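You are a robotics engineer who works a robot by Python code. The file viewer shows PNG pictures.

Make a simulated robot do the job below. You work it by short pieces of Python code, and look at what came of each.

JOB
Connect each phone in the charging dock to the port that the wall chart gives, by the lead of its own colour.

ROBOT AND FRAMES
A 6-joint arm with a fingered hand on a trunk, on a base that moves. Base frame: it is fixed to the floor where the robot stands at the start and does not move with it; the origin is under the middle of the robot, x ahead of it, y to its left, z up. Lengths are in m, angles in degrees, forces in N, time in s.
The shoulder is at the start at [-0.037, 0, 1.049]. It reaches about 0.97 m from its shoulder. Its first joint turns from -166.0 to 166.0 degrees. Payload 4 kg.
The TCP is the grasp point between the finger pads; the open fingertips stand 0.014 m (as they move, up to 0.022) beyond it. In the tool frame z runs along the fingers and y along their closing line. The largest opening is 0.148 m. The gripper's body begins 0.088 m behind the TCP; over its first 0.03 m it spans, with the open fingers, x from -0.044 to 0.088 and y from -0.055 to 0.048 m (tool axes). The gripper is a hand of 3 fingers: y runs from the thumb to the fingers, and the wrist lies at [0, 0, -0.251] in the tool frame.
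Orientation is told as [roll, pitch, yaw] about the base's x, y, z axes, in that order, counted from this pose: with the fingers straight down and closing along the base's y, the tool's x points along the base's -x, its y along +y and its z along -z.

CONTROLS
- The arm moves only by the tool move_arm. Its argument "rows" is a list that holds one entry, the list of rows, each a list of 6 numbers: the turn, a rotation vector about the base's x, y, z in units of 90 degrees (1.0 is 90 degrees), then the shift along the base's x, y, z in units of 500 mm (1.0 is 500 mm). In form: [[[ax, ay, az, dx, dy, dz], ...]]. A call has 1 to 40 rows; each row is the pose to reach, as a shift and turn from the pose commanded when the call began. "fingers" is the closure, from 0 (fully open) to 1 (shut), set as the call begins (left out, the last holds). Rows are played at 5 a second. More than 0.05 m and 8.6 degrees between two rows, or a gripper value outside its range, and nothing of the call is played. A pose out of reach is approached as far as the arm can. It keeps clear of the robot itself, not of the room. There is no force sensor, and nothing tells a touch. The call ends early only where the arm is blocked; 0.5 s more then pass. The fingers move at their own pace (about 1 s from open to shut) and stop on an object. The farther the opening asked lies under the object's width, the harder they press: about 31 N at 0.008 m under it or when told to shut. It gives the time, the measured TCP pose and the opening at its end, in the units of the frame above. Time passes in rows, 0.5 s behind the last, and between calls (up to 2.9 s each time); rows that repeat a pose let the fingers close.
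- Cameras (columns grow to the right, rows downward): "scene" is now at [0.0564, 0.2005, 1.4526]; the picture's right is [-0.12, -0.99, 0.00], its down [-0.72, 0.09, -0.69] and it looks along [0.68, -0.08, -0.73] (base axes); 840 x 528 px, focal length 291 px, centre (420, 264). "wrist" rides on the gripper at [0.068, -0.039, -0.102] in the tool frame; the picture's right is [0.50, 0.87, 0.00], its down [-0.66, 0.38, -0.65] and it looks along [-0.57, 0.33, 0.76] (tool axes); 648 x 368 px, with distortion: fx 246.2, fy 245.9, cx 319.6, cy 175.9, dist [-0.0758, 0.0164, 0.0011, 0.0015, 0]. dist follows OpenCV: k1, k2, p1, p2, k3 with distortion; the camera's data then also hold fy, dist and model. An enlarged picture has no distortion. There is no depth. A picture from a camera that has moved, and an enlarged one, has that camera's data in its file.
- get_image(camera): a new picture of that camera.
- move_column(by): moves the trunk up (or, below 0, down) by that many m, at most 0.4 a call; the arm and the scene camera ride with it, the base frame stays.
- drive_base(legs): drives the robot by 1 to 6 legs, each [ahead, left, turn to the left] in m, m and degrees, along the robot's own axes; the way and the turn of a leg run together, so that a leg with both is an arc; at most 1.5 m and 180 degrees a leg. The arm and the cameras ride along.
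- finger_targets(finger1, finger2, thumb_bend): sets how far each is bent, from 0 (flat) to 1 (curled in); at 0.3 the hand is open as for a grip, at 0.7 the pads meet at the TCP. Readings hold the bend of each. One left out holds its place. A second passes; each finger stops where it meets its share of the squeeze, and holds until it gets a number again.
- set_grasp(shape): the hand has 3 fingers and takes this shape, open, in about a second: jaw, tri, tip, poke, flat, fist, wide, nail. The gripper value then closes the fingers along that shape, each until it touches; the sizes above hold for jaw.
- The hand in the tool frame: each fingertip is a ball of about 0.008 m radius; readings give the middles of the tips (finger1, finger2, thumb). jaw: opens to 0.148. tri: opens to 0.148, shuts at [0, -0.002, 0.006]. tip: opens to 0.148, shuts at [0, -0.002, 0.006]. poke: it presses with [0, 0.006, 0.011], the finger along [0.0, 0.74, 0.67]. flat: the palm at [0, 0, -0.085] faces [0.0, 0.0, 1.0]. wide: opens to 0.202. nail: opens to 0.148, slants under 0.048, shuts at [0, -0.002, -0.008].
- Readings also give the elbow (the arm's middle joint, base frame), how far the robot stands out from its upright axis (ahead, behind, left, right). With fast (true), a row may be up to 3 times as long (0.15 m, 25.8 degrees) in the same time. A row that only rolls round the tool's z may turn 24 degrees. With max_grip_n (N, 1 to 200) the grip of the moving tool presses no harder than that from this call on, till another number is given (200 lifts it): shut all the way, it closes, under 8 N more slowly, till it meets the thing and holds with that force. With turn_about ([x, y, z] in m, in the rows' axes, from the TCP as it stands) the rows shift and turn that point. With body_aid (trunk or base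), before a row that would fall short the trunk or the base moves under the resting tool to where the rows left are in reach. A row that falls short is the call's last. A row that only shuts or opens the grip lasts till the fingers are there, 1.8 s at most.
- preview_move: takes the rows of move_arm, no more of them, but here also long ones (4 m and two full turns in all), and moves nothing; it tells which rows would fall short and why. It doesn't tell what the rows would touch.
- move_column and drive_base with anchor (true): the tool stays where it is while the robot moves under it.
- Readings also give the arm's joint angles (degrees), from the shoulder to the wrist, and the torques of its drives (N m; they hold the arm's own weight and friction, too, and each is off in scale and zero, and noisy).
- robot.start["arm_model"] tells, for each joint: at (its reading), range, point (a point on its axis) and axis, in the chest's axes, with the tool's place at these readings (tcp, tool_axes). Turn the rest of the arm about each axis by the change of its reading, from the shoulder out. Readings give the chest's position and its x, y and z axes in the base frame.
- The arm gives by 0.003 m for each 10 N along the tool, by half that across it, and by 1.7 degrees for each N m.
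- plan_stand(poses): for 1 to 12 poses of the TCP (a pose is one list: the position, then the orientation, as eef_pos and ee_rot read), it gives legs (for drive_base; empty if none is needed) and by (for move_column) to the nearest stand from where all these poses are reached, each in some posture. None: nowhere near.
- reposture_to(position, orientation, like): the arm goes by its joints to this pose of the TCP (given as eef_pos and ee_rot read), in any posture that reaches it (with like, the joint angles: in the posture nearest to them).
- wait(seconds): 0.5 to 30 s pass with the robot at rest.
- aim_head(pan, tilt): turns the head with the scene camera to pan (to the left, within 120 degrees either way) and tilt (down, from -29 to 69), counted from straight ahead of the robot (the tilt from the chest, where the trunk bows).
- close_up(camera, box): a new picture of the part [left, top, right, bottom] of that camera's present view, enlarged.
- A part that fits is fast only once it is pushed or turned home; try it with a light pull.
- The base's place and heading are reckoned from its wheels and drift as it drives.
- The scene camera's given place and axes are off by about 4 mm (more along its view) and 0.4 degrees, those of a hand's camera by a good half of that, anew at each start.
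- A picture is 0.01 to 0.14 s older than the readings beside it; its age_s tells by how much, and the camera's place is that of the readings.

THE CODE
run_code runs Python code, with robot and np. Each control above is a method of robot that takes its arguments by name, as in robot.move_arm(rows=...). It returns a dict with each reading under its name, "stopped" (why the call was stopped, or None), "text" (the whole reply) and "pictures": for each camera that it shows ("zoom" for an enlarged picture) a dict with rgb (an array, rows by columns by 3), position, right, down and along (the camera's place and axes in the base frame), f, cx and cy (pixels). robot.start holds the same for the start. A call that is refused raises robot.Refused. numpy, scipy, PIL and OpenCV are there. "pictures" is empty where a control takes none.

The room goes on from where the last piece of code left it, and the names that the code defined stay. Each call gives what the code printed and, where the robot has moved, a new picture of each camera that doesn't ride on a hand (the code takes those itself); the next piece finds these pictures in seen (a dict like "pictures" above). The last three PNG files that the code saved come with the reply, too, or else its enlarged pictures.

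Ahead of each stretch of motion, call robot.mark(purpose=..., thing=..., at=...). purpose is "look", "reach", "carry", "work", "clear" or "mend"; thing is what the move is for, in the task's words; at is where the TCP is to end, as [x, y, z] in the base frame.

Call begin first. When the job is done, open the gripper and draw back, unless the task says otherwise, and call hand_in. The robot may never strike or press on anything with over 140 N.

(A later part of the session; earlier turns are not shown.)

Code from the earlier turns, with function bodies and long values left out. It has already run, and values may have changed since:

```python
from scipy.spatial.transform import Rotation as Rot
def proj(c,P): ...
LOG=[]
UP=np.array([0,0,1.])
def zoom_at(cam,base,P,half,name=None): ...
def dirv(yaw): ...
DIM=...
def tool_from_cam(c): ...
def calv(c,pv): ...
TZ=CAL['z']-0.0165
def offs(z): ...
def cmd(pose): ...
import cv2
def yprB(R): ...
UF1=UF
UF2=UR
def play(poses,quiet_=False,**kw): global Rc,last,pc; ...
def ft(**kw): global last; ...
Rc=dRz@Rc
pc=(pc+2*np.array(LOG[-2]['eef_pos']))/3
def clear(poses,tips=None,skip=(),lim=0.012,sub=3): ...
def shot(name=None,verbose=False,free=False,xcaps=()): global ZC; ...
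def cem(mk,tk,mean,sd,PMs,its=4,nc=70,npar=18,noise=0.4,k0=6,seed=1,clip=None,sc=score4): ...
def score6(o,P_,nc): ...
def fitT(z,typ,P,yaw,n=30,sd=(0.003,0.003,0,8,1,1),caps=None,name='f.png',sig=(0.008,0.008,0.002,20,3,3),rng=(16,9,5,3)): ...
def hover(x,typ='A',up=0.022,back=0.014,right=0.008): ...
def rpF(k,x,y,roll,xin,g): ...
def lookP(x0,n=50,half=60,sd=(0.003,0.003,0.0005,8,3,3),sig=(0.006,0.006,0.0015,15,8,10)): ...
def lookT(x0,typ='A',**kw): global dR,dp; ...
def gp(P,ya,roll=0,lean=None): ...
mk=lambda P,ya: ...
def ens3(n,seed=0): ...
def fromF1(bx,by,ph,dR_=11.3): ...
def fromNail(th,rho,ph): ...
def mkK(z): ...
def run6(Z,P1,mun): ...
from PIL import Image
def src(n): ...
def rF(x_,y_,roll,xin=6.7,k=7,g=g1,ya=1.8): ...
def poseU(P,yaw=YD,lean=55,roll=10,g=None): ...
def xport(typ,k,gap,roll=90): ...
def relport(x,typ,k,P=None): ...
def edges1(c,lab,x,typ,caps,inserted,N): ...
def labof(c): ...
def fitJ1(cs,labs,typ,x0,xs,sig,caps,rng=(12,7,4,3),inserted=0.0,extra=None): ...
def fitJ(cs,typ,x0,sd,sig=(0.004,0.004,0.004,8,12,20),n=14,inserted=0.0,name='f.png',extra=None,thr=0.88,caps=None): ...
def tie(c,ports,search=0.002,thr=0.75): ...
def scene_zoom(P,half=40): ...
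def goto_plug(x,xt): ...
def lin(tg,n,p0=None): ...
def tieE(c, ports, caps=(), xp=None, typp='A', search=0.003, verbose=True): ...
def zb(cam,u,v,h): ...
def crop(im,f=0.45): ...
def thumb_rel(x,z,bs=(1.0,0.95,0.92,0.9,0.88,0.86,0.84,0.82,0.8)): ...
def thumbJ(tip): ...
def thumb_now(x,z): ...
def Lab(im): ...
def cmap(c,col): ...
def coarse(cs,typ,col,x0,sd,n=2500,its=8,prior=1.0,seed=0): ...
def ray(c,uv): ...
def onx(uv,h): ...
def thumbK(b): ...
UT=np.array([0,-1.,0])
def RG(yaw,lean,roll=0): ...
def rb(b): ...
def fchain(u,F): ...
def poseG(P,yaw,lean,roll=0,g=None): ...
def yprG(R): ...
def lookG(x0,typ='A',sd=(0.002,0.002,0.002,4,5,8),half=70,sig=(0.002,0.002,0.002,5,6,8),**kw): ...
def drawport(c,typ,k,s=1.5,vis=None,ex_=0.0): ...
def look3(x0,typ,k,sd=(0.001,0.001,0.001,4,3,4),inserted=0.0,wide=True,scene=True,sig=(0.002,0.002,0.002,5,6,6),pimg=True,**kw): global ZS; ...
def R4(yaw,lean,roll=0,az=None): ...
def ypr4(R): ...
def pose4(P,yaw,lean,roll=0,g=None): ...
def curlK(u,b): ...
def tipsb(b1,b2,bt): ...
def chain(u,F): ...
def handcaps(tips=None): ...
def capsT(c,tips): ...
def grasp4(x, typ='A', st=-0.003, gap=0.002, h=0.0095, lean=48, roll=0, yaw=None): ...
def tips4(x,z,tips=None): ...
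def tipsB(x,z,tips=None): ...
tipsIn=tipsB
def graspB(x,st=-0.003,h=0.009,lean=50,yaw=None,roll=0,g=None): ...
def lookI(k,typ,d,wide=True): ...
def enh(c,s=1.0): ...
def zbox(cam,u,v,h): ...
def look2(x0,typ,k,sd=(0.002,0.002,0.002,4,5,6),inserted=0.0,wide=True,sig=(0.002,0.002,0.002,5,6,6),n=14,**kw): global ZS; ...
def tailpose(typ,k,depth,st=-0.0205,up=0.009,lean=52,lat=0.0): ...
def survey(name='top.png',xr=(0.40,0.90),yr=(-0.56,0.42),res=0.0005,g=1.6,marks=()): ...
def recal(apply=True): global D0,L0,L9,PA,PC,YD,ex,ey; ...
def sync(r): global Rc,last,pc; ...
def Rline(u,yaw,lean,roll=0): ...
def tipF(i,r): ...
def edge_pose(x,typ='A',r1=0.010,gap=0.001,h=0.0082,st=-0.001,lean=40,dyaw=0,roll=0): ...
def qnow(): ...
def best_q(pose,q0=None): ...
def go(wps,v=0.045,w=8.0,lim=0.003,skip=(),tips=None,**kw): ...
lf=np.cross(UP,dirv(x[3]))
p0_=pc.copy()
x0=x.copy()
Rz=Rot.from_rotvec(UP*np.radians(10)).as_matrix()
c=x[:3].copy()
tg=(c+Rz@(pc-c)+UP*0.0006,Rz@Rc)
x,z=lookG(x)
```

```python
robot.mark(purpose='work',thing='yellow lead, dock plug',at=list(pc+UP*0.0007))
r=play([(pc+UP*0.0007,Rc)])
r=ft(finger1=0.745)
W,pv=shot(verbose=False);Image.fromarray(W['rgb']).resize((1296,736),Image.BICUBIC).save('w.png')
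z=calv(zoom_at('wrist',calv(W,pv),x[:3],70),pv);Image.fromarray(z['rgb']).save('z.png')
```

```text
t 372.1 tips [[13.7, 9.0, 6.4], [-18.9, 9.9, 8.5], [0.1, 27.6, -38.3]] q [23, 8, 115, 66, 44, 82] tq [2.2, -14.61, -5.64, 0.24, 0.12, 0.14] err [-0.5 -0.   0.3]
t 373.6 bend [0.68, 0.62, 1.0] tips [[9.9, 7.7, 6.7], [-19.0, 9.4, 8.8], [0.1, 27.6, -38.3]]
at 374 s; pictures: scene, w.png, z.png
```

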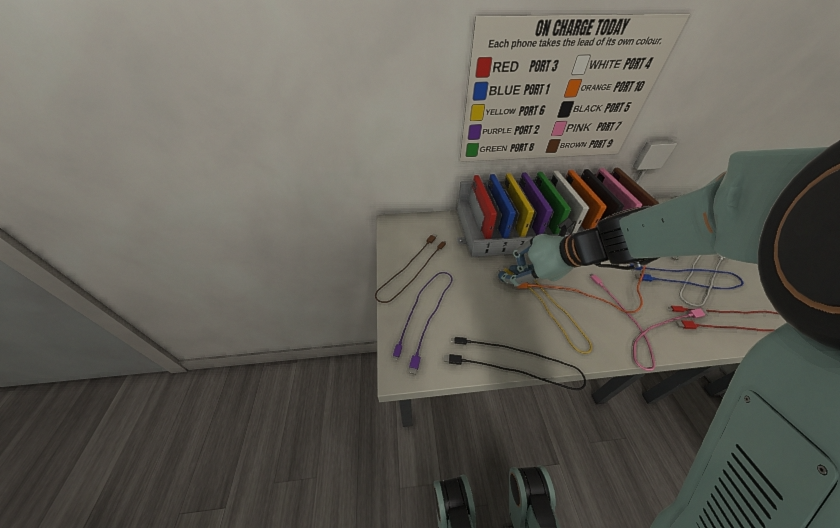

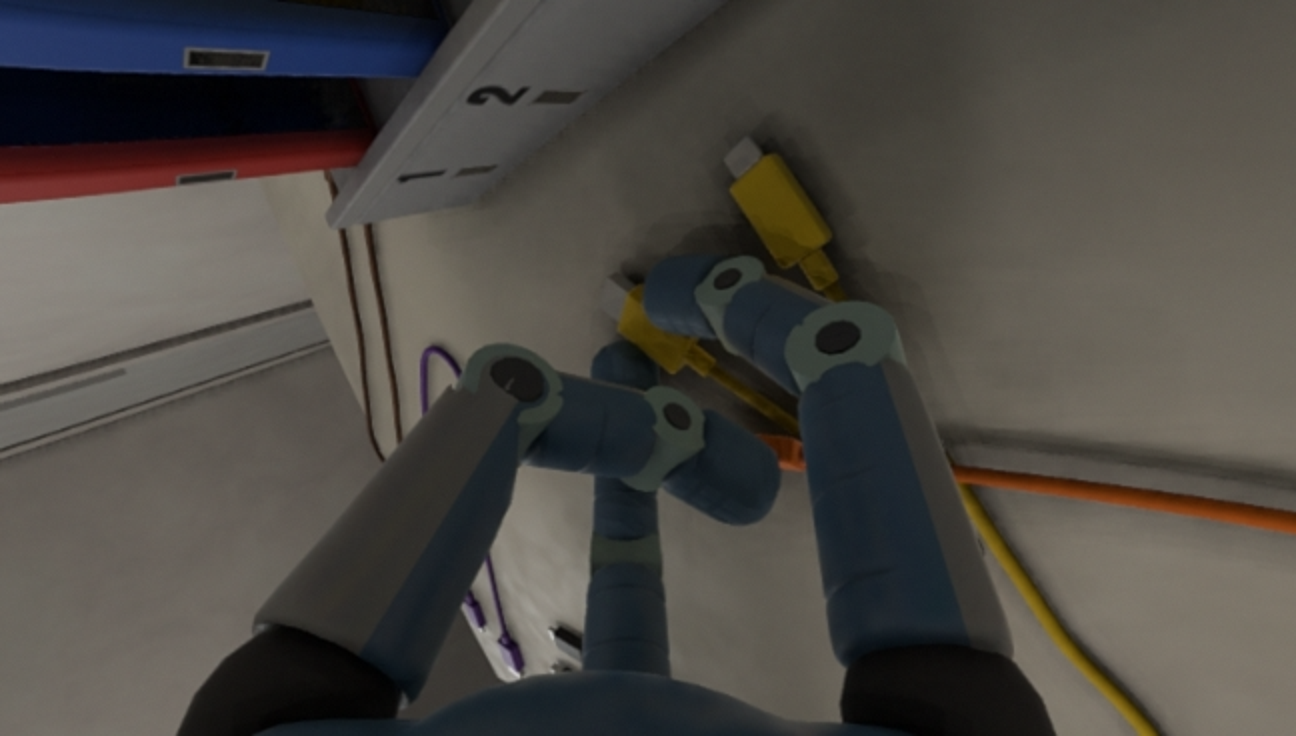

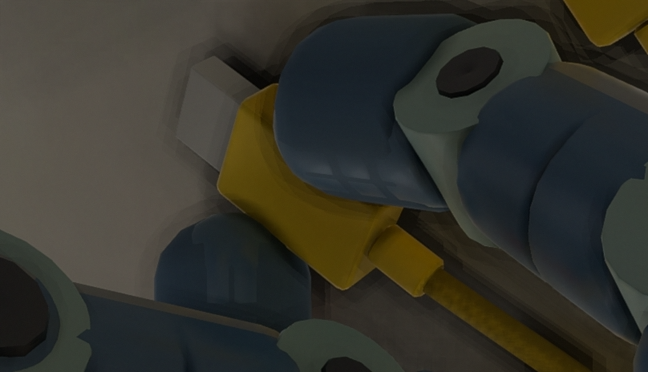

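```python
def snap(P=None,half=70):
    W,pv=shot(verbose=False);Image.fromarray(W['rgb']).resize((1296,736),Image.BICUBIC).save('w.png')
    z=calv(zoom_at('wrist',calv(W,pv),x[:3] if P is None else P,half),pv);Image.fromarray(np.clip(z['rgb']*1.8,0,255).astype(np.uint8)).resize((972,552),Image.BICUBIC).save('z.png');return z
r=ft(finger2=0.595)
z=snap()
```

```text
t 374.9 bend [0.68, 0.6, 1.0] tips [[9.9, 7.7, 6.7], [-22.1, 10.3, 10.8], [-1.0, 28.8, -39.3]]
at 375 s; pictures: scene, w.png, z.png
```

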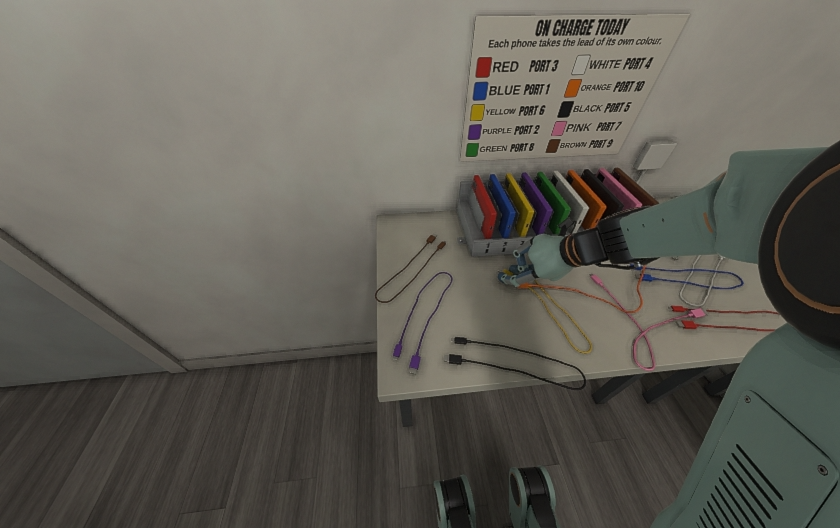

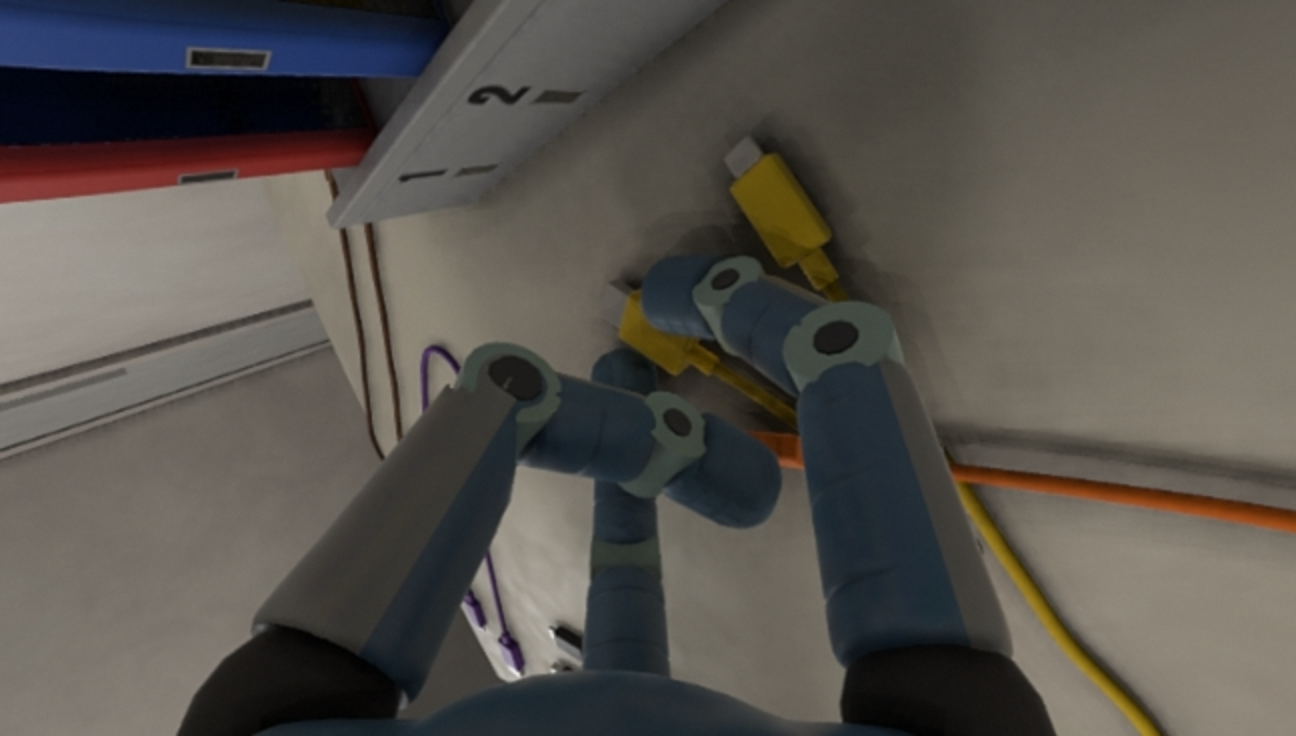

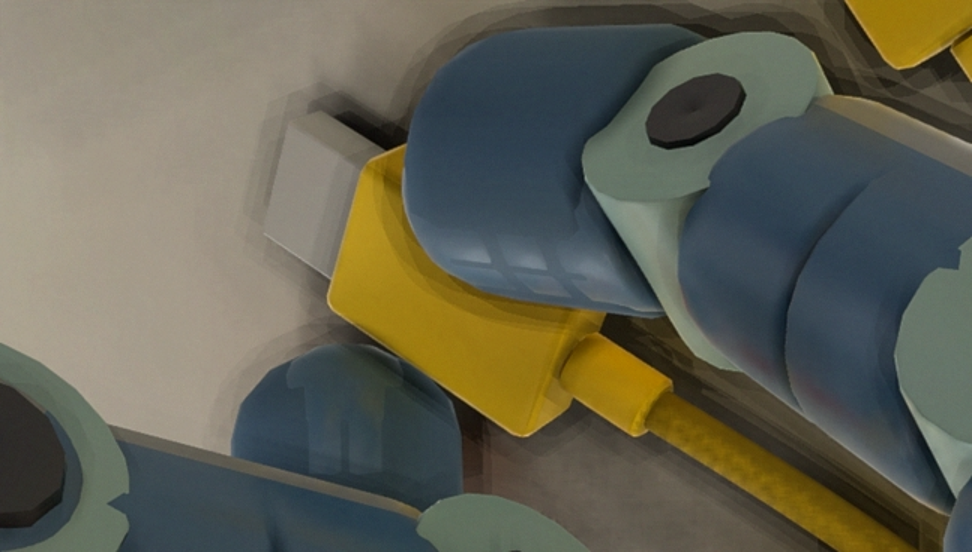

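```python
x,z=lookG(x)
r=ft(finger1=0.745)
z=snap()
```

```text
fitJ A [653.45  83.75   3.51] [45.9 -0.9  0.5] inl ['132/134'] sd [0.14 0.2  0.25] [0.3 0.4 0.6]
  plug frame: L [ 4.4 16.1  4.9] R [ -4.8 -14.9   5.4] heights L,R [8.5 8.9] hand [54.7 39.2  7.8]
  tips (along,left,up) F1,F2,T [[-4.8, -15.0, 5.3], [4.4, 16.0, 5.0], [-46.9, 4.7, 28.2]] heights [ 8.9  8.5 32.5] handB [30.4 39.2  7.8]
t 376.3 bend [0.74, 0.6, 1.0] tips [[-0.4, 0.0, 0.0], [-20.9, 9.6, 10.6], [0.0, 28.4, -39.2]]
at 376 s; pictures: scene, f.png, w.png, z.png
```

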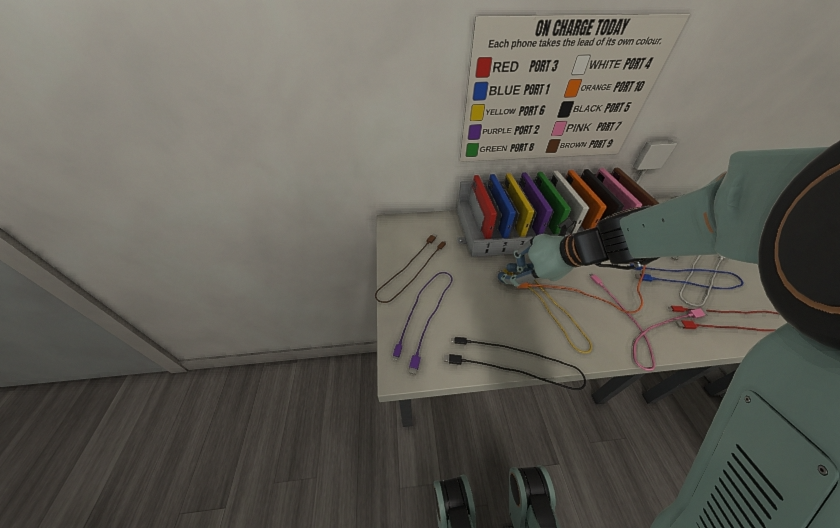

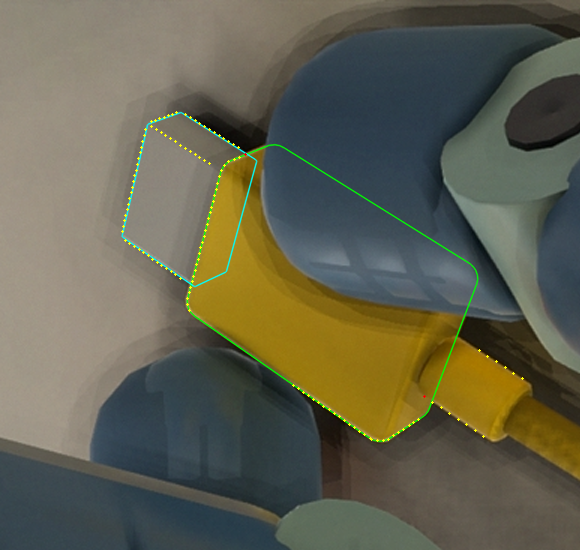

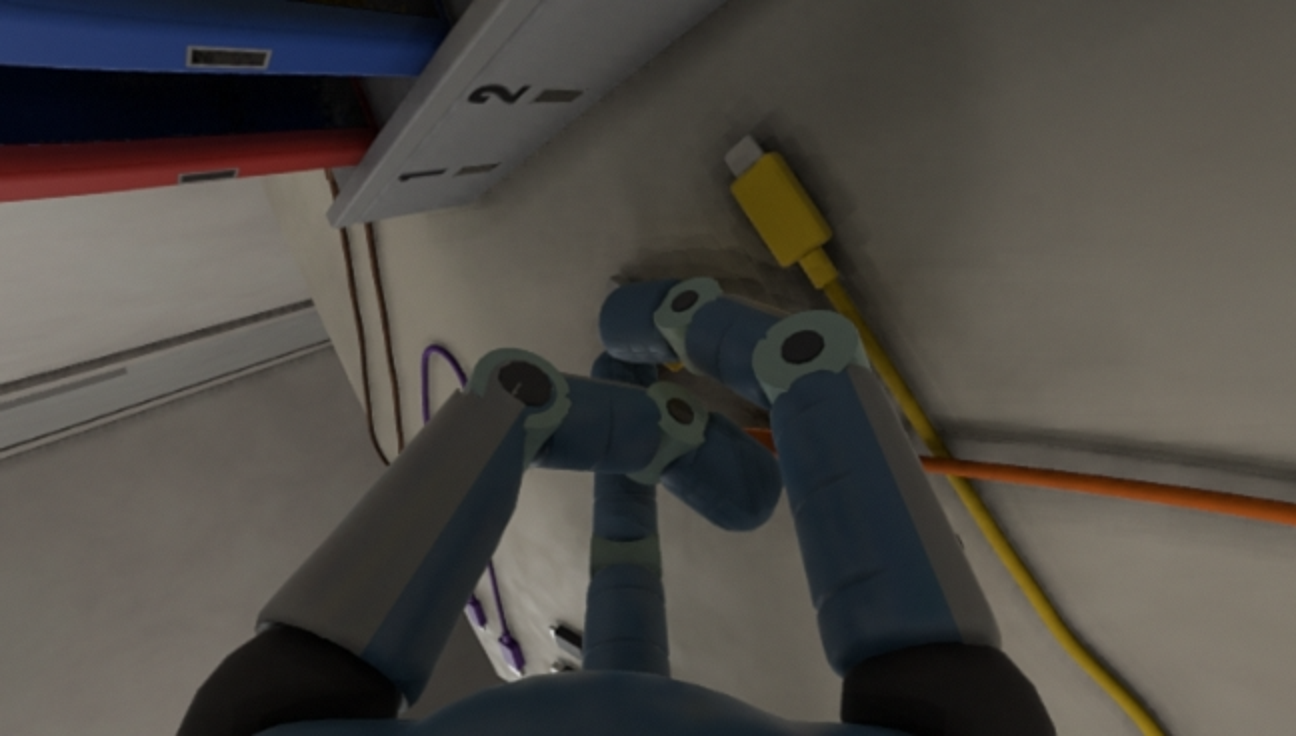

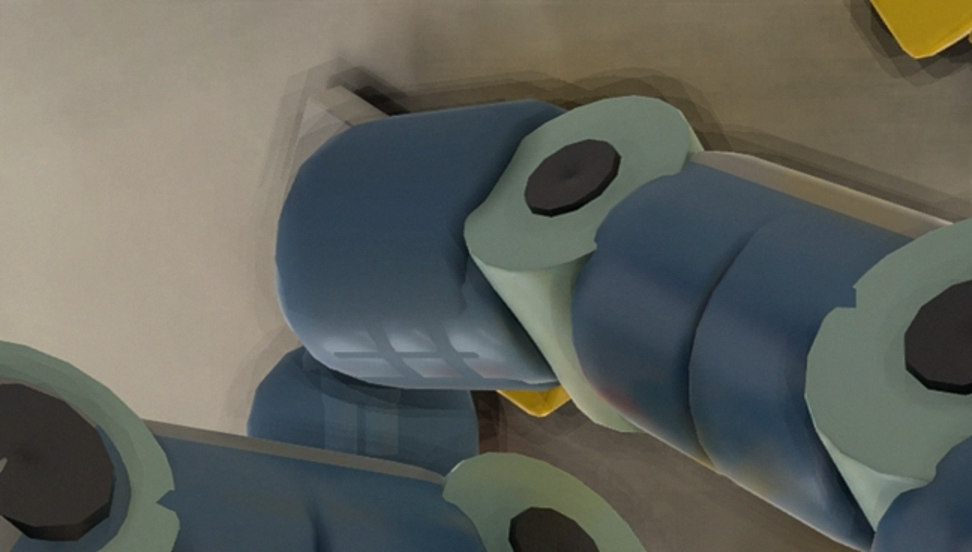

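```python
def press_pose(x,typ,side,lean,hp,dh=0.006,s0=0.002,st=-0.002,drag=0.0,tips=None,yaw=None):
    # side +1: finger 2 presses the left edge; -1: finger 1 presses the right edge
    T_=np.array(last['fingertips'] if tips is None else tips);F1,F2=T_[0],T_[1];d=np.linalg.norm(F1-F2);yaw=x[3] if yaw is None else yaw
    R=Rline(F1-F2,yaw,lean,side*np.degrees(np.arcsin(dh/d)));a=dirv(x[3]);lf=np.cross(UP,a)
    P=x[:3]+a*st+lf*side*(DIM[typ]['W']/2-s0+drag);P[2]=TZ+hp
    return P-R@(F2 if side>0 else F1),R
tp_=tipsb(0.66,0.66,1.0);print(np.round(tp_*1e3,1))
for lean in (25,30,35,40):
  for side in (1,-1):
    h=press_pose(x,'A',side,lean,0.0155,tips=tp_);print(lean,side,np.round(yprB(h[1]),1),np.round(best_q(h)));clear([h],tp_,sub=1)
    for u,F in((UF1,tp_[0]),(UF2,tp_[1])): print('   ',[round(((h[0]+h[1]@k)[2]-TZ)*1e3,1) for k in chain(u,F)[:3]])
```

```text
[[ 13.4   7.7   5.8]
 [-13.4   7.7   5.8]
 [ -0.   28.2 -38.6]]
25 1 [70.3 25.  12.9] [20. 16. 95. 37. 63. 98.]
clearance {'table': (np.float64(1.5), 'F1tip', 0), 'ph3': (np.float64(-4.1), 'cam', 0), 'ph4': (np.float64(-19.1), 'cam', 0)}
    [np.float64(9.5), np.float64(17.7), np.float64(38.2)]
    [np.float64(15.5), np.float64(30.0), np.float64(56.1)]
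25 -1 [ 70.3  25.  -12.9] [ 13.   2. 116.  38.  29.  90.]
clearance {'table': (np.float64(1.5), 'F2tip', 0)}
    [np.float64(15.5), np.float64(30.0), np.float64(56.1)]
    [np.float64(9.5), np.float64(17.7), np.float64(38.2)]
30 1 [70.3 30.  12.9] [22. 16. 98. 44. 61. 92.]
clearance {'table': (np.float64(1.5), 'F1tip', 0), 'ph3': (np.float64(4.4), 'cam', 0), 'ph4': (np.float64(-17.1), 'cam', 0), 'ph5': (np.float64(11.2), 'cam', 0)}
    [np.float64(9.5), np.float64(16.4), np.float64(35.2)]
    [np.float64(15.5), np.float64(28.7), np.float64(53.1)]
30 -1 [ 70.3  30.  -12.9] [ 15.   2. 119.  52.  30.  74.]
clearance {'table': (np.float64(1.5), 'F2tip', 0)}
    [np.float64(15.5), np.float64(28.7), np.float64(53.1)]
    [np.float64(9.5), np.float64(16.4), np.float64(35.2)]
35 1 [70.3 35.  12.9] [ 24.  15. 101.  51.  61.  86.]
clearance {'table': (np.float64(1.5), 'F1tip', 0), 'ph4': (np.float64(-9.5), 'cam', 0), 'ph5': (np.float64(6.5), 'cam', 0)}
    [np.float64(9.5), np.float64(15.1), np.float64(32.0)]
    [np.float64(15.5), np.float64(27.4), np.float64(49.9)]
35 -1 [ 70.3  35.  -12.9] [ 18.   3. 121.  65.  32.  60.]
clearance {'table': (np.float64(1.5), 'F2tip', 0)}
    [np.float64(15.5), np.float64(27.4), np.float64(49.9)]
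    [np.float64(9.5), np.float64(15.1), np.float64(32.0)]
40 1 [70.3 40.  12.9] [ 26.  16. 103.  57.  61.  79.]
clearance {'table': (np.float64(1.4), 'F1d', 0), 'ph4': (np.float64(-1.8), 'cam', 0), 'ph5': (np.float64(6.5), 'cam', 0)}
    [np.float64(9.5), np.float64(13.6), np.float64(28.6)]
    [np.float64(15.5), np.float64(26.0), np.float64(46.5)]
40 -1 [ 70.3  40.  -12.9] [ 21.   3. 122.  76.  36.  48.]
clearance {'table': (np.float64(1.4), 'F2d', 0)}
    [np.float64(15.5), np.float64(26.0), np.float64(46.5)]
    [np.float64(9.5), np.float64(13.6), np.float64(28.6)]
at 376 s; pictures: none, as the robot has not moved
```

```python
robot.mark(purpose='mend',thing='yellow lead, dock plug',at=list(pc+UP*0.012))
r=play(lin((pc+UP*0.012,Rc),2))
r=ft(finger1=0.66,finger2=0.66)
x,z=lookG(x,sd=(0.003,0.003,0.001,8,2,2))
```

```text
t 377.2 tips [[1.1, -0.5, -0.1], [-25.2, 13.4, 7.7], [-0.2, 27.2, -41.1]] q [23, 7, 114, 64, 45, 84] tq [2.44, -14.75, -6.97, 0.71, 0.24, 0.05] err [-1.   0.5 -0.3]
t 378.5 bend [0.66, 0.66, 1.0] tips [[12.4, 8.2, 6.2], [-13.5, 8.4, 5.9], [0.0, 30.0, -37.9]] 
fitJ A [654.27  83.49   3.28] [44.5 -0.5  0.9] inl ['113/113'] sd [0.28 0.3  0.52] [0.7 1.  0.8]
  plug frame: L [ 0.5  8.5 20.6] R [ -5.4 -16.5  17.4] heights L,R [24.  20.5] hand [54.7 39.2  7.7]
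  tips (along,left,up) F1,F2,T [[-5.4, -16.7, 17.1], [0.5, 8.2, 20.8], [-46.7, 3.4, 38.6]] heights [20.5 24.  42.4] handB [30.4 39.2  7.7]
at 378 s; pictures: scene, w.png, f.png
```

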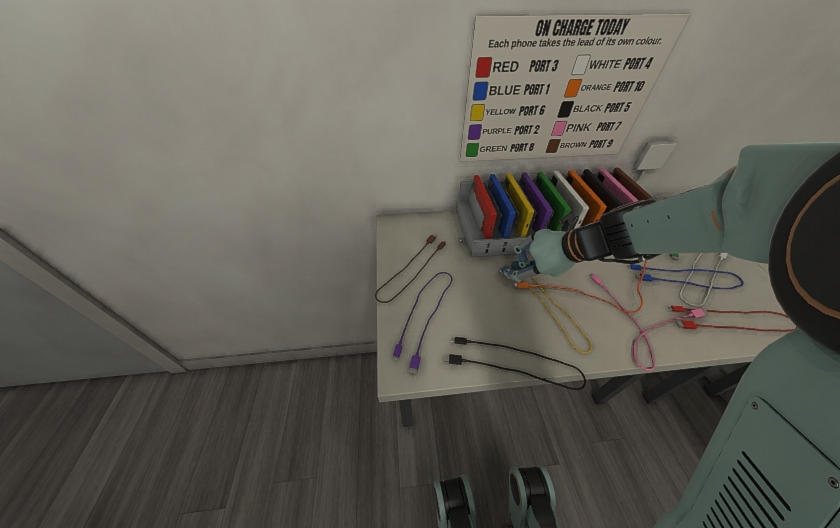

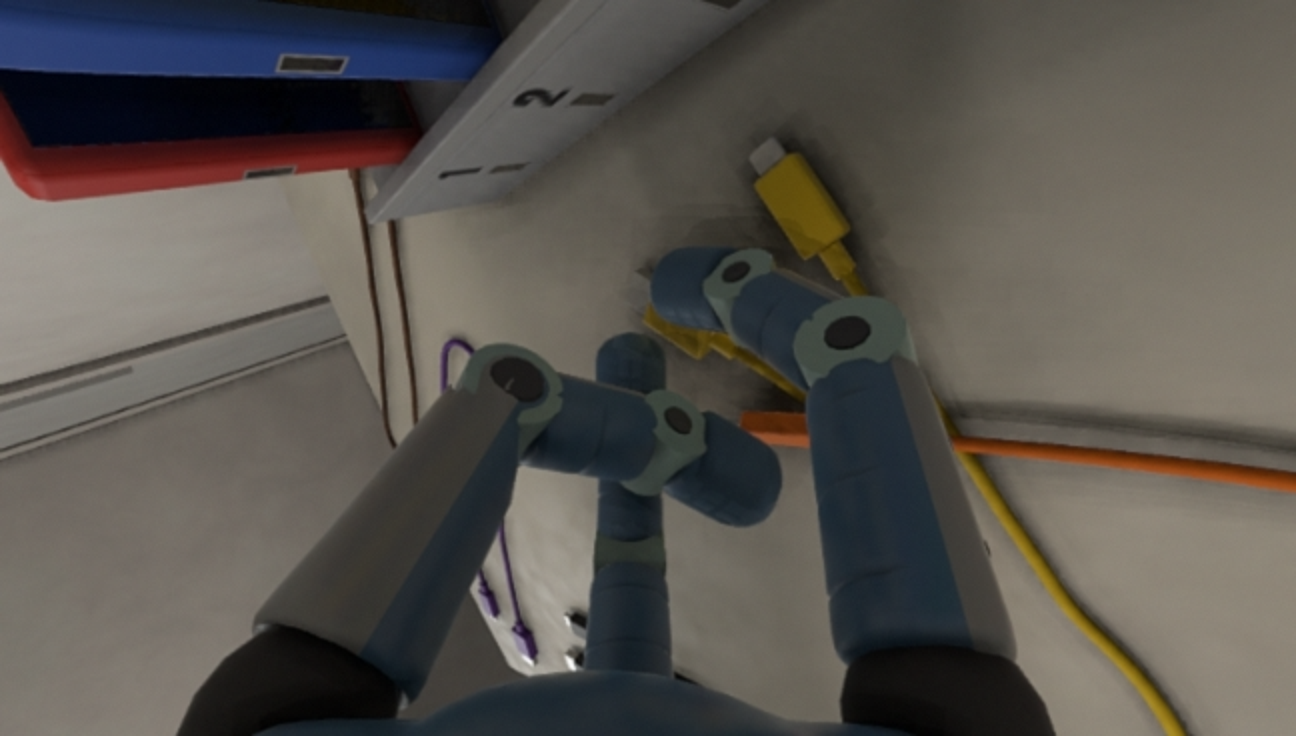

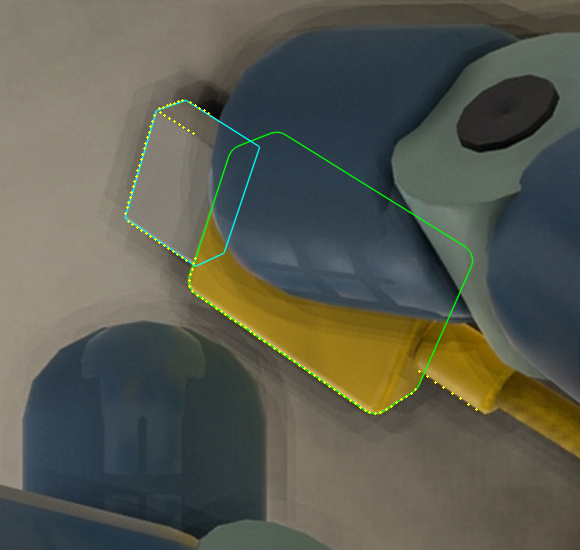

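```python
dp,dR=offs(z);print(np.round(dp*1e3,1))
x[2]=TZ+0.0038
TP=tipsb(0.66,0.66,1.0)*0.5+np.array(last['fingertips'])*0.5
h=cmd(press_pose(x,'A',-1,35,0.0185,tips=TP))
h1=(h[0]+UP*0.004,h[1])
robot.mark(purpose='reach',thing='yellow lead, dock plug',at=list(h[0]))
r=go([h1,h],v=0.02,w=6)
x,z=lookG(x,sd=(0.002,0.002,0.001,3,2,2))
```

```text
[-0.3 -0.2  1.6]
rows 5 way [[23, 7, 114, 64, 45, 84], [18, 1, 121, 65, 31, 63], [18, 2, 121, 66, 31, 62]] J2min 1 J3max 121
clearance {'table': (np.float64(5.9), 'F2tip', 4)}
t 379.9 tips [[12.4, 8.2, 6.2], [-13.5, 8.4, 5.9], [0.2, 28.3, -39.2]] q [18, 2, 121, 66, 31, 61] tq [2.05, -14.15, -6.66, 0.39, 0.13, 0.16] err [-0.2  0.2 -0. ]
fitJ A [654.2   83.68   3.81] [44.5 -1.3  0.6] inl ['112/114'] sd [0.07 0.08 0.31] [0.3 0.9 0.9]
  plug frame: L [-1.7 19.7  8.3] R [-1.7 -5.5 14.3] heights L,R [12.3 18.1] hand [ 68.2  35.4 -13.2]
  tips (along,left,up) F1,F2,T [[-1.7, -5.6, 14.3], [-1.7, 19.6, 8.5], [-44.7, 12.5, 35.2]] heights [18.1 12.3 40. ] handB [ 43.9  35.4 -13.2]
at 380 s; pictures: scene, w.png, f.png
```

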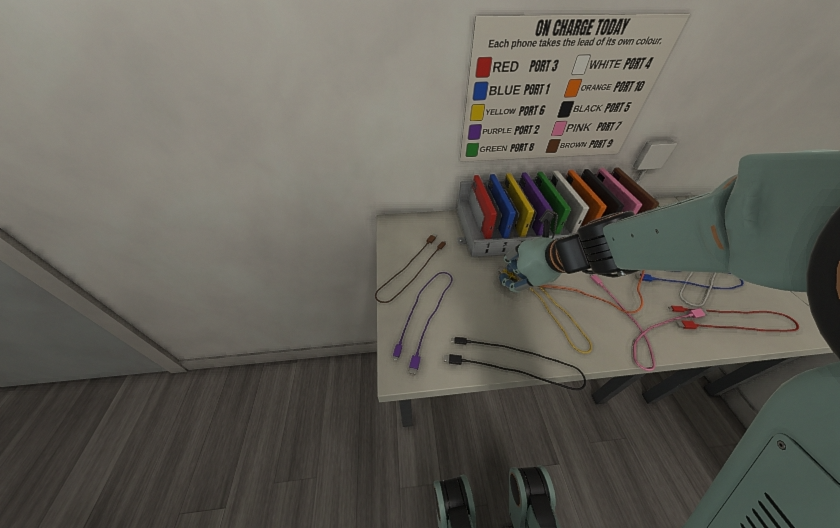

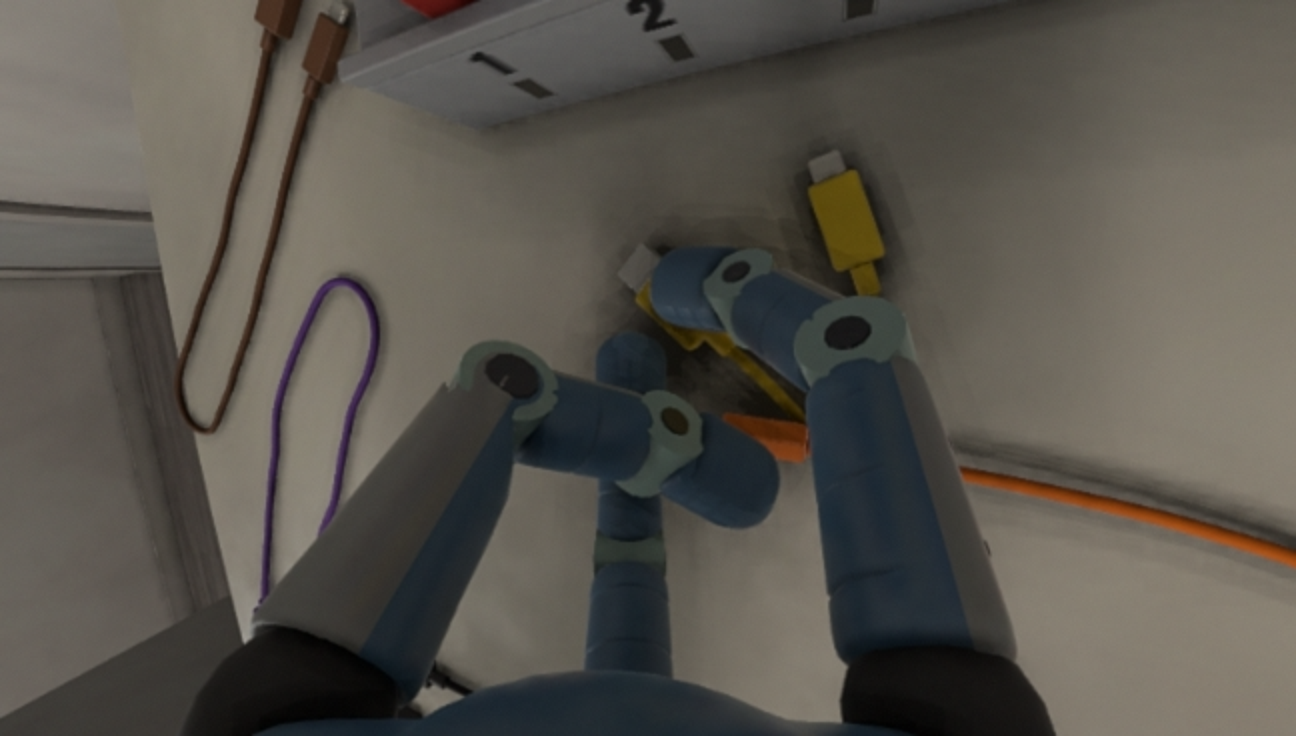

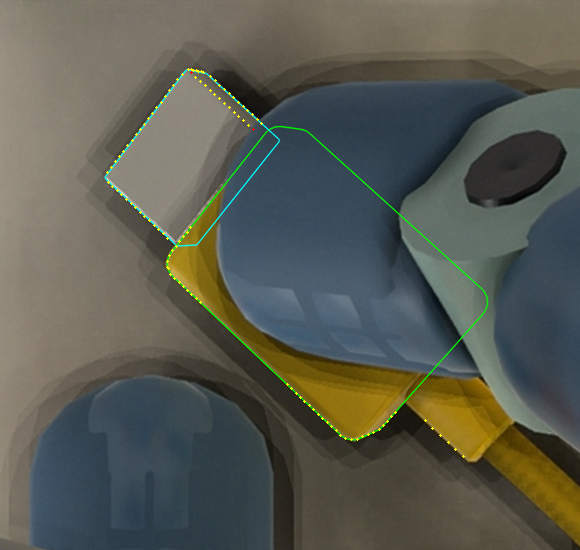

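```python
lf=np.cross(UP,dirv(x[3]));p0_=pc-lf*0.0004-UP*0.0032
robot.mark(purpose='work',thing='yellow lead, dock plug',at=list(p0_-lf*0.011))
r=play([(p0_,Rc),(p0_,Rc),(p0_-lf*0.005,Rc),(p0_-lf*0.011,Rc)])
z=snap();tipsIn(x,z)
```

```text
t 381.1 tips [[14.9, 10.4, 6.6], [-13.5, 8.4, 5.9], [0.2, 27.6, -39.9]] q [19, 3, 120, 66, 32, 61] tq [1.59, -13.66, -6.38, 0.59, 0.06, 0.07] err [-0.6  1.2  0.2]
  tips (along,left,up) F1,F2,T [[-3.2, -20.2, 9.5], [-1.5, 7.8, 4.8], [-44.5, 0.9, 32.3]] heights [13.4  8.6 37.1] handB [ 43.8  35.6 -13.1]
at 381 s; pictures: scene, w.png, z.png
```

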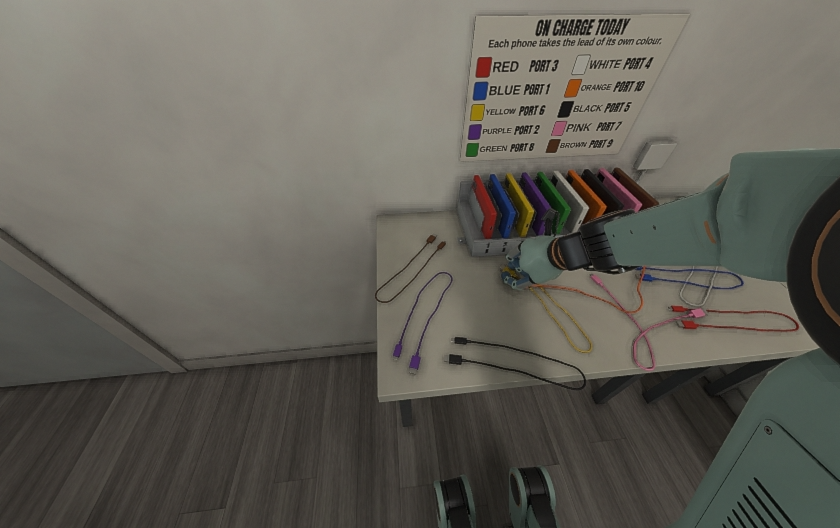

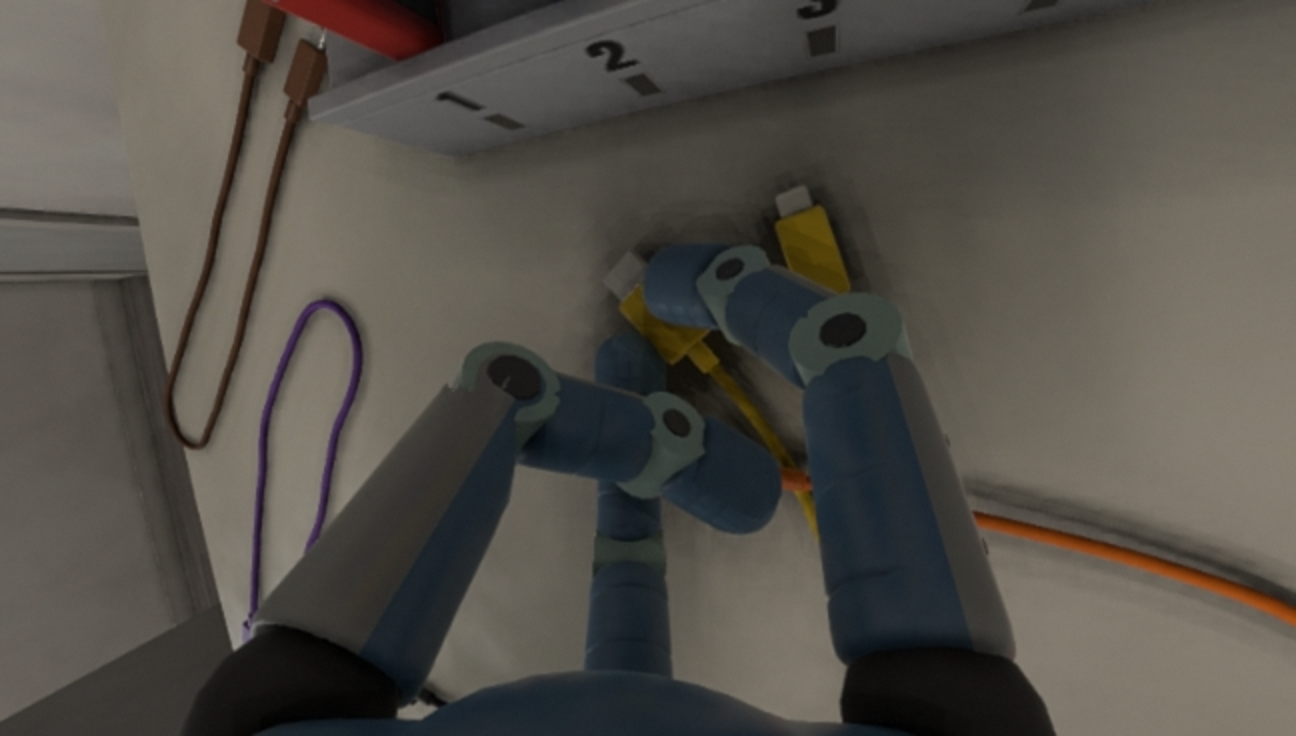

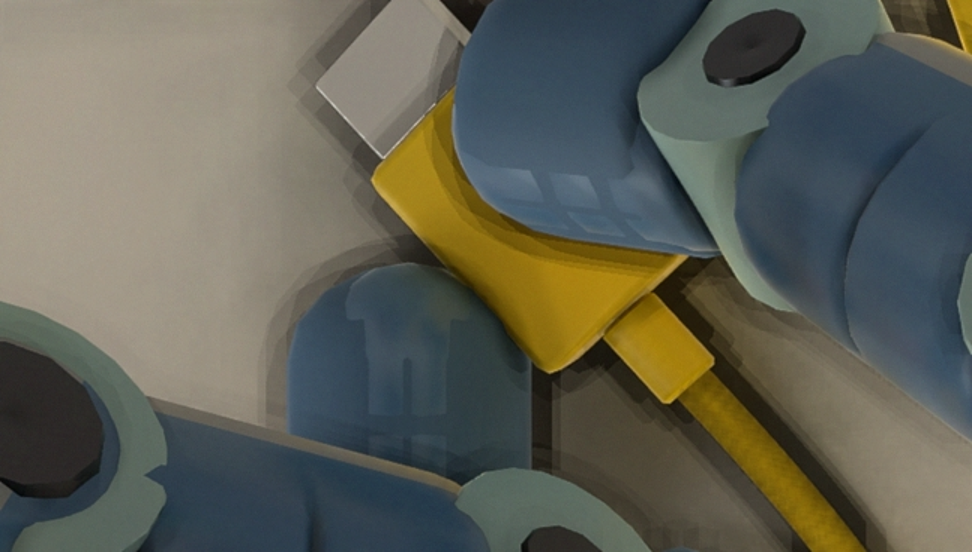

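```python
x0=x.copy();x0[:3]-=lf*0.008
x,z=lookG(x0,sd=(0.003,0.003,0.002,6,3,15),sig=(0.002,0.002,0.002,5,6,15))
```

```text
fitJ A [659.63  78.9    4.42] [39.8 -0.4  1.3] inl ['123/140'] sd [0.05 0.08 0.23] [0.2 0.6 0.9]
  plug frame: L [-3.2 14.9  3.8] R [ -2.5 -13.    9.2] heights L,R [ 8.6 13.3] hand [ 68.2  35.5 -13.1]
  tips (along,left,up) F1,F2,T [[-2.5, -13.2, 8.9], [-3.2, 14.8, 4.1], [-45.0, 4.5, 32.4]] heights [13.3  8.6 37.1] handB [ 43.8  35.5 -13.1]
at 381 s; pictures: w.png, f.png
```

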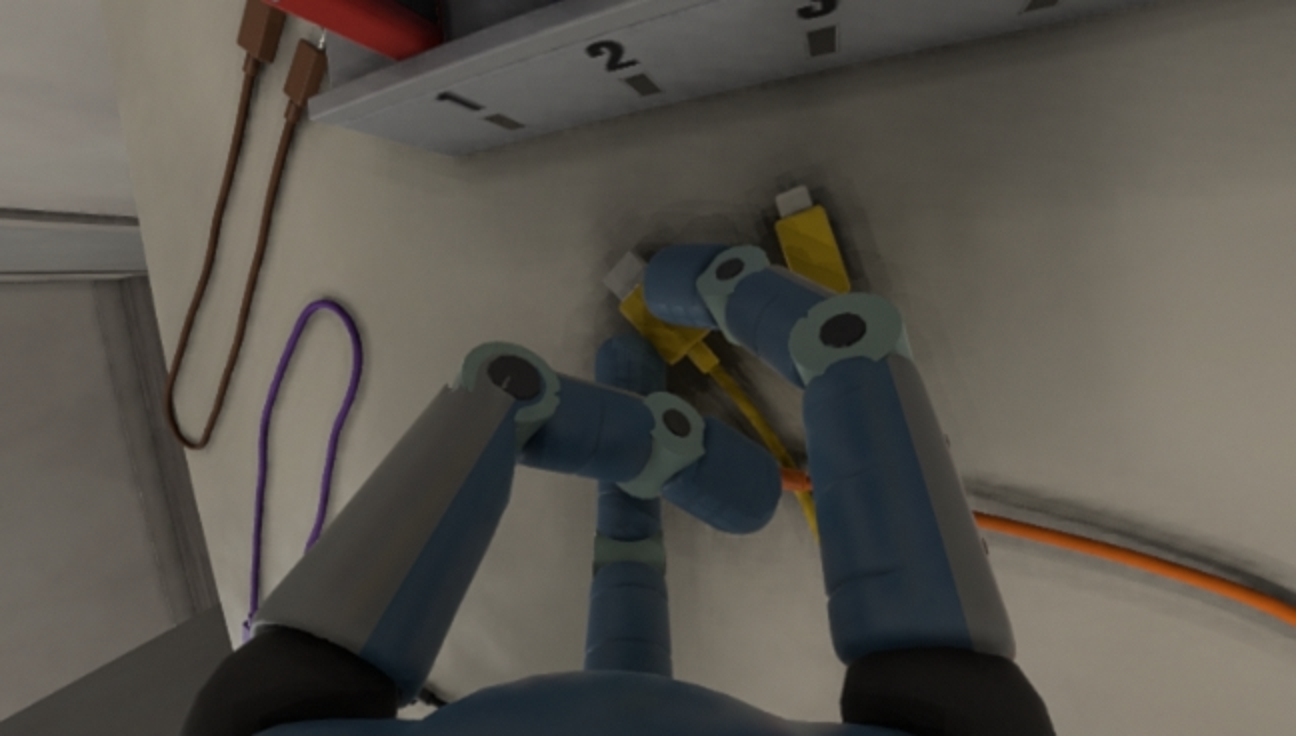

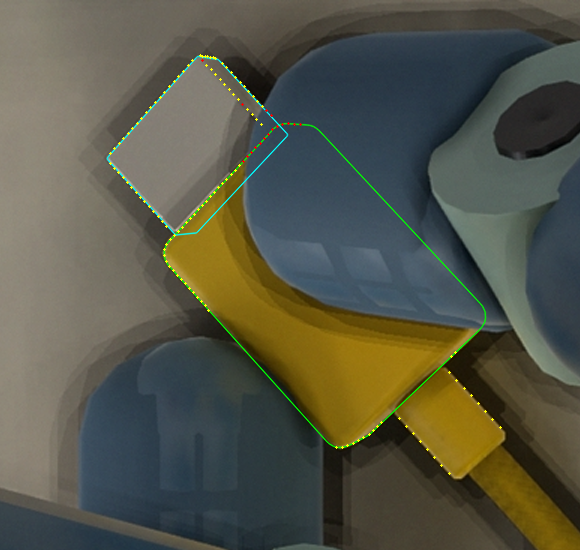

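```python
last=robot.wait(seconds=0.5);print(last['t'],last['bend'],last['fingertips'],last['eef_pos'],pc)
W,pv=shot(verbose=False);Wc=calv(W,pv);im=np.array(Image.fromarray(W['rgb']).resize((1944,1104),Image.BICUBIC));tp,tR=tool_from_cam(Wc)
for u,F in zip((UF1,UF2,UT),np.array(last['fingertips'])):
    for k in chain(u,F)[:3]:
        uv=proj(Wc,tp+tR@k)*3+1;d=(tp+tR@k-Wc['position'])@np.array(Wc['along']);cv2.circle(im,(int(uv[0]),int(uv[1])),int(246*3*0.008/d),(255,0,0),1)
Image.fromarray(np.clip(im[250:900,600:1450]*1.6,0,255).astype(np.uint8)).save('w.png')
```

```text
381.9 [0.66, 0.66, 1.0] [[0.013, 0.0086, 0.0064], [-0.0134, 0.0059, 0.005], [0.0002, 0.0276, -0.0399]] [0.5639, 0.3467, 0.8225] [0.5644 0.3455 0.8224]
at 382 s; pictures: scene, w.png
```

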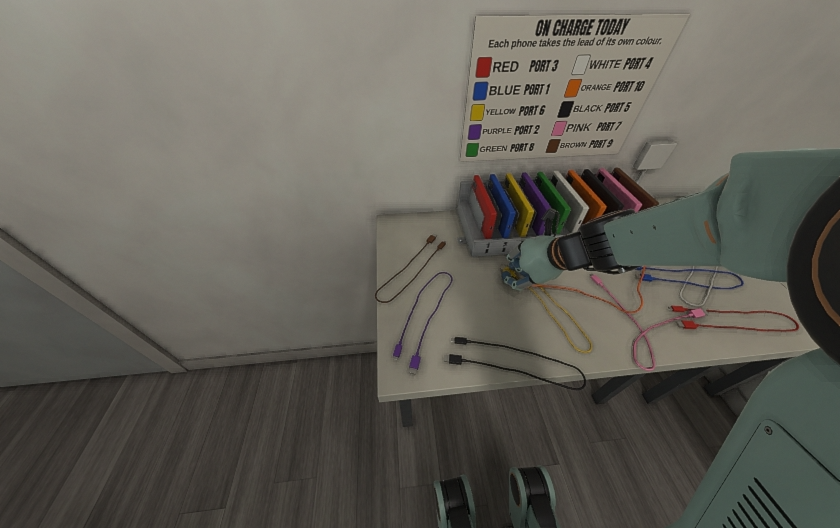

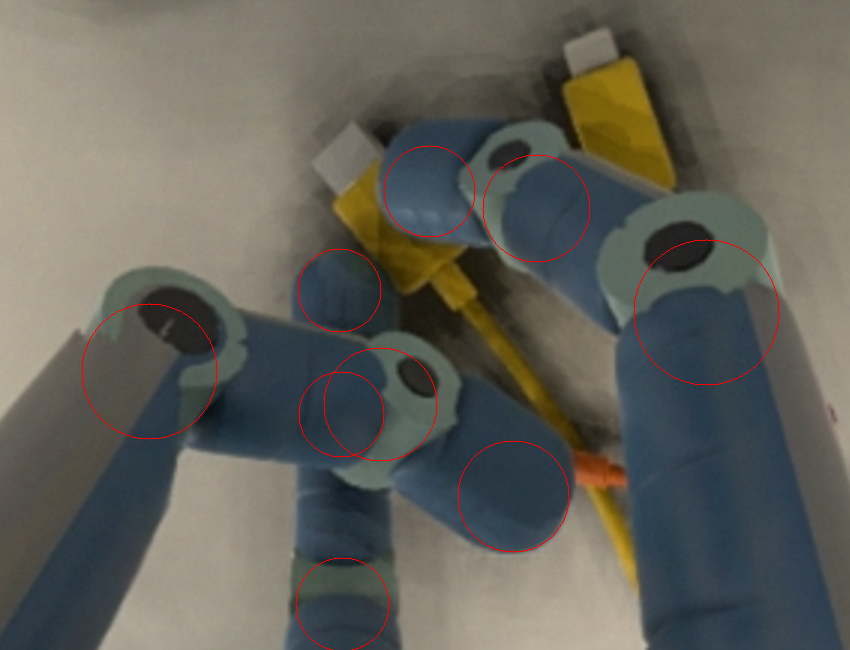

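```python
robot.mark(purpose='mend',thing='yellow lead, dock plug',at=list(pc+UP*0.004))
r=ft(finger2=0.63)
TP=tipsb(0.66,0.63,1.0);x[2]=TZ+0.0039;x[4:]=0
h=cmd(press_pose(x,'A',-1,35,0.0175,dh=0.0045,s0=0.001,tips=TP))
r=play([(pc+UP*0.003,Rc)]+lin(h,2,(pc+UP*0.003,Rc)))
x,z=lookG(x,sd=(0.002,0.002,0.001,3,2,2));tipsIn(x,z,TP)
```

```text
t 383.4 bend [0.66, 0.63, 0.99] tips [[12.8, 8.4, 5.2], [-19.0, 9.7, 5.4], [-0.2, 28.1, -39.6]] 
t 384.5 tips [[14.4, 8.3, 6.2], [-17.9, 9.7, 5.6], [0.0, 27.8, -36.8]] q [18, 3, 118, 60, 33, 78] tq [1.22, -14.95, -6.19, 0.58, -0.01, 0.03] err [ 0.5  1.2 -1.2]
fitJ A [659.84  78.63   3.48] [36.  -0.8  0.7] inl ['113/114'] sd [0.1  0.11 0.29] [0.4 0.9 0.9]
  plug frame: L [-2.4 24.6  9.7] R [-1.2 -7.5 13.4] heights L,R [13.5 16.8] hand [59.9 35.4 -5.3]
  tips (along,left,up) F1,F2,T [[-1.2, -7.6, 13.3], [-2.4, 24.5, 10.0], [-42.2, 9.2, 35.0]] heights [16.8 13.5 39.1] handB [35.6 35.4 -5.3]
  tips (along,left,up) F1,F2,T [[-1.0, -6.6, 13.9], [-2.9, 24.7, 9.4], [-43.6, 9.3, 36.2]] heights [17.4 12.9 40.3] handB [35.6 35.4 -5.3]
at 384 s; pictures: scene, w.png, f.png
```

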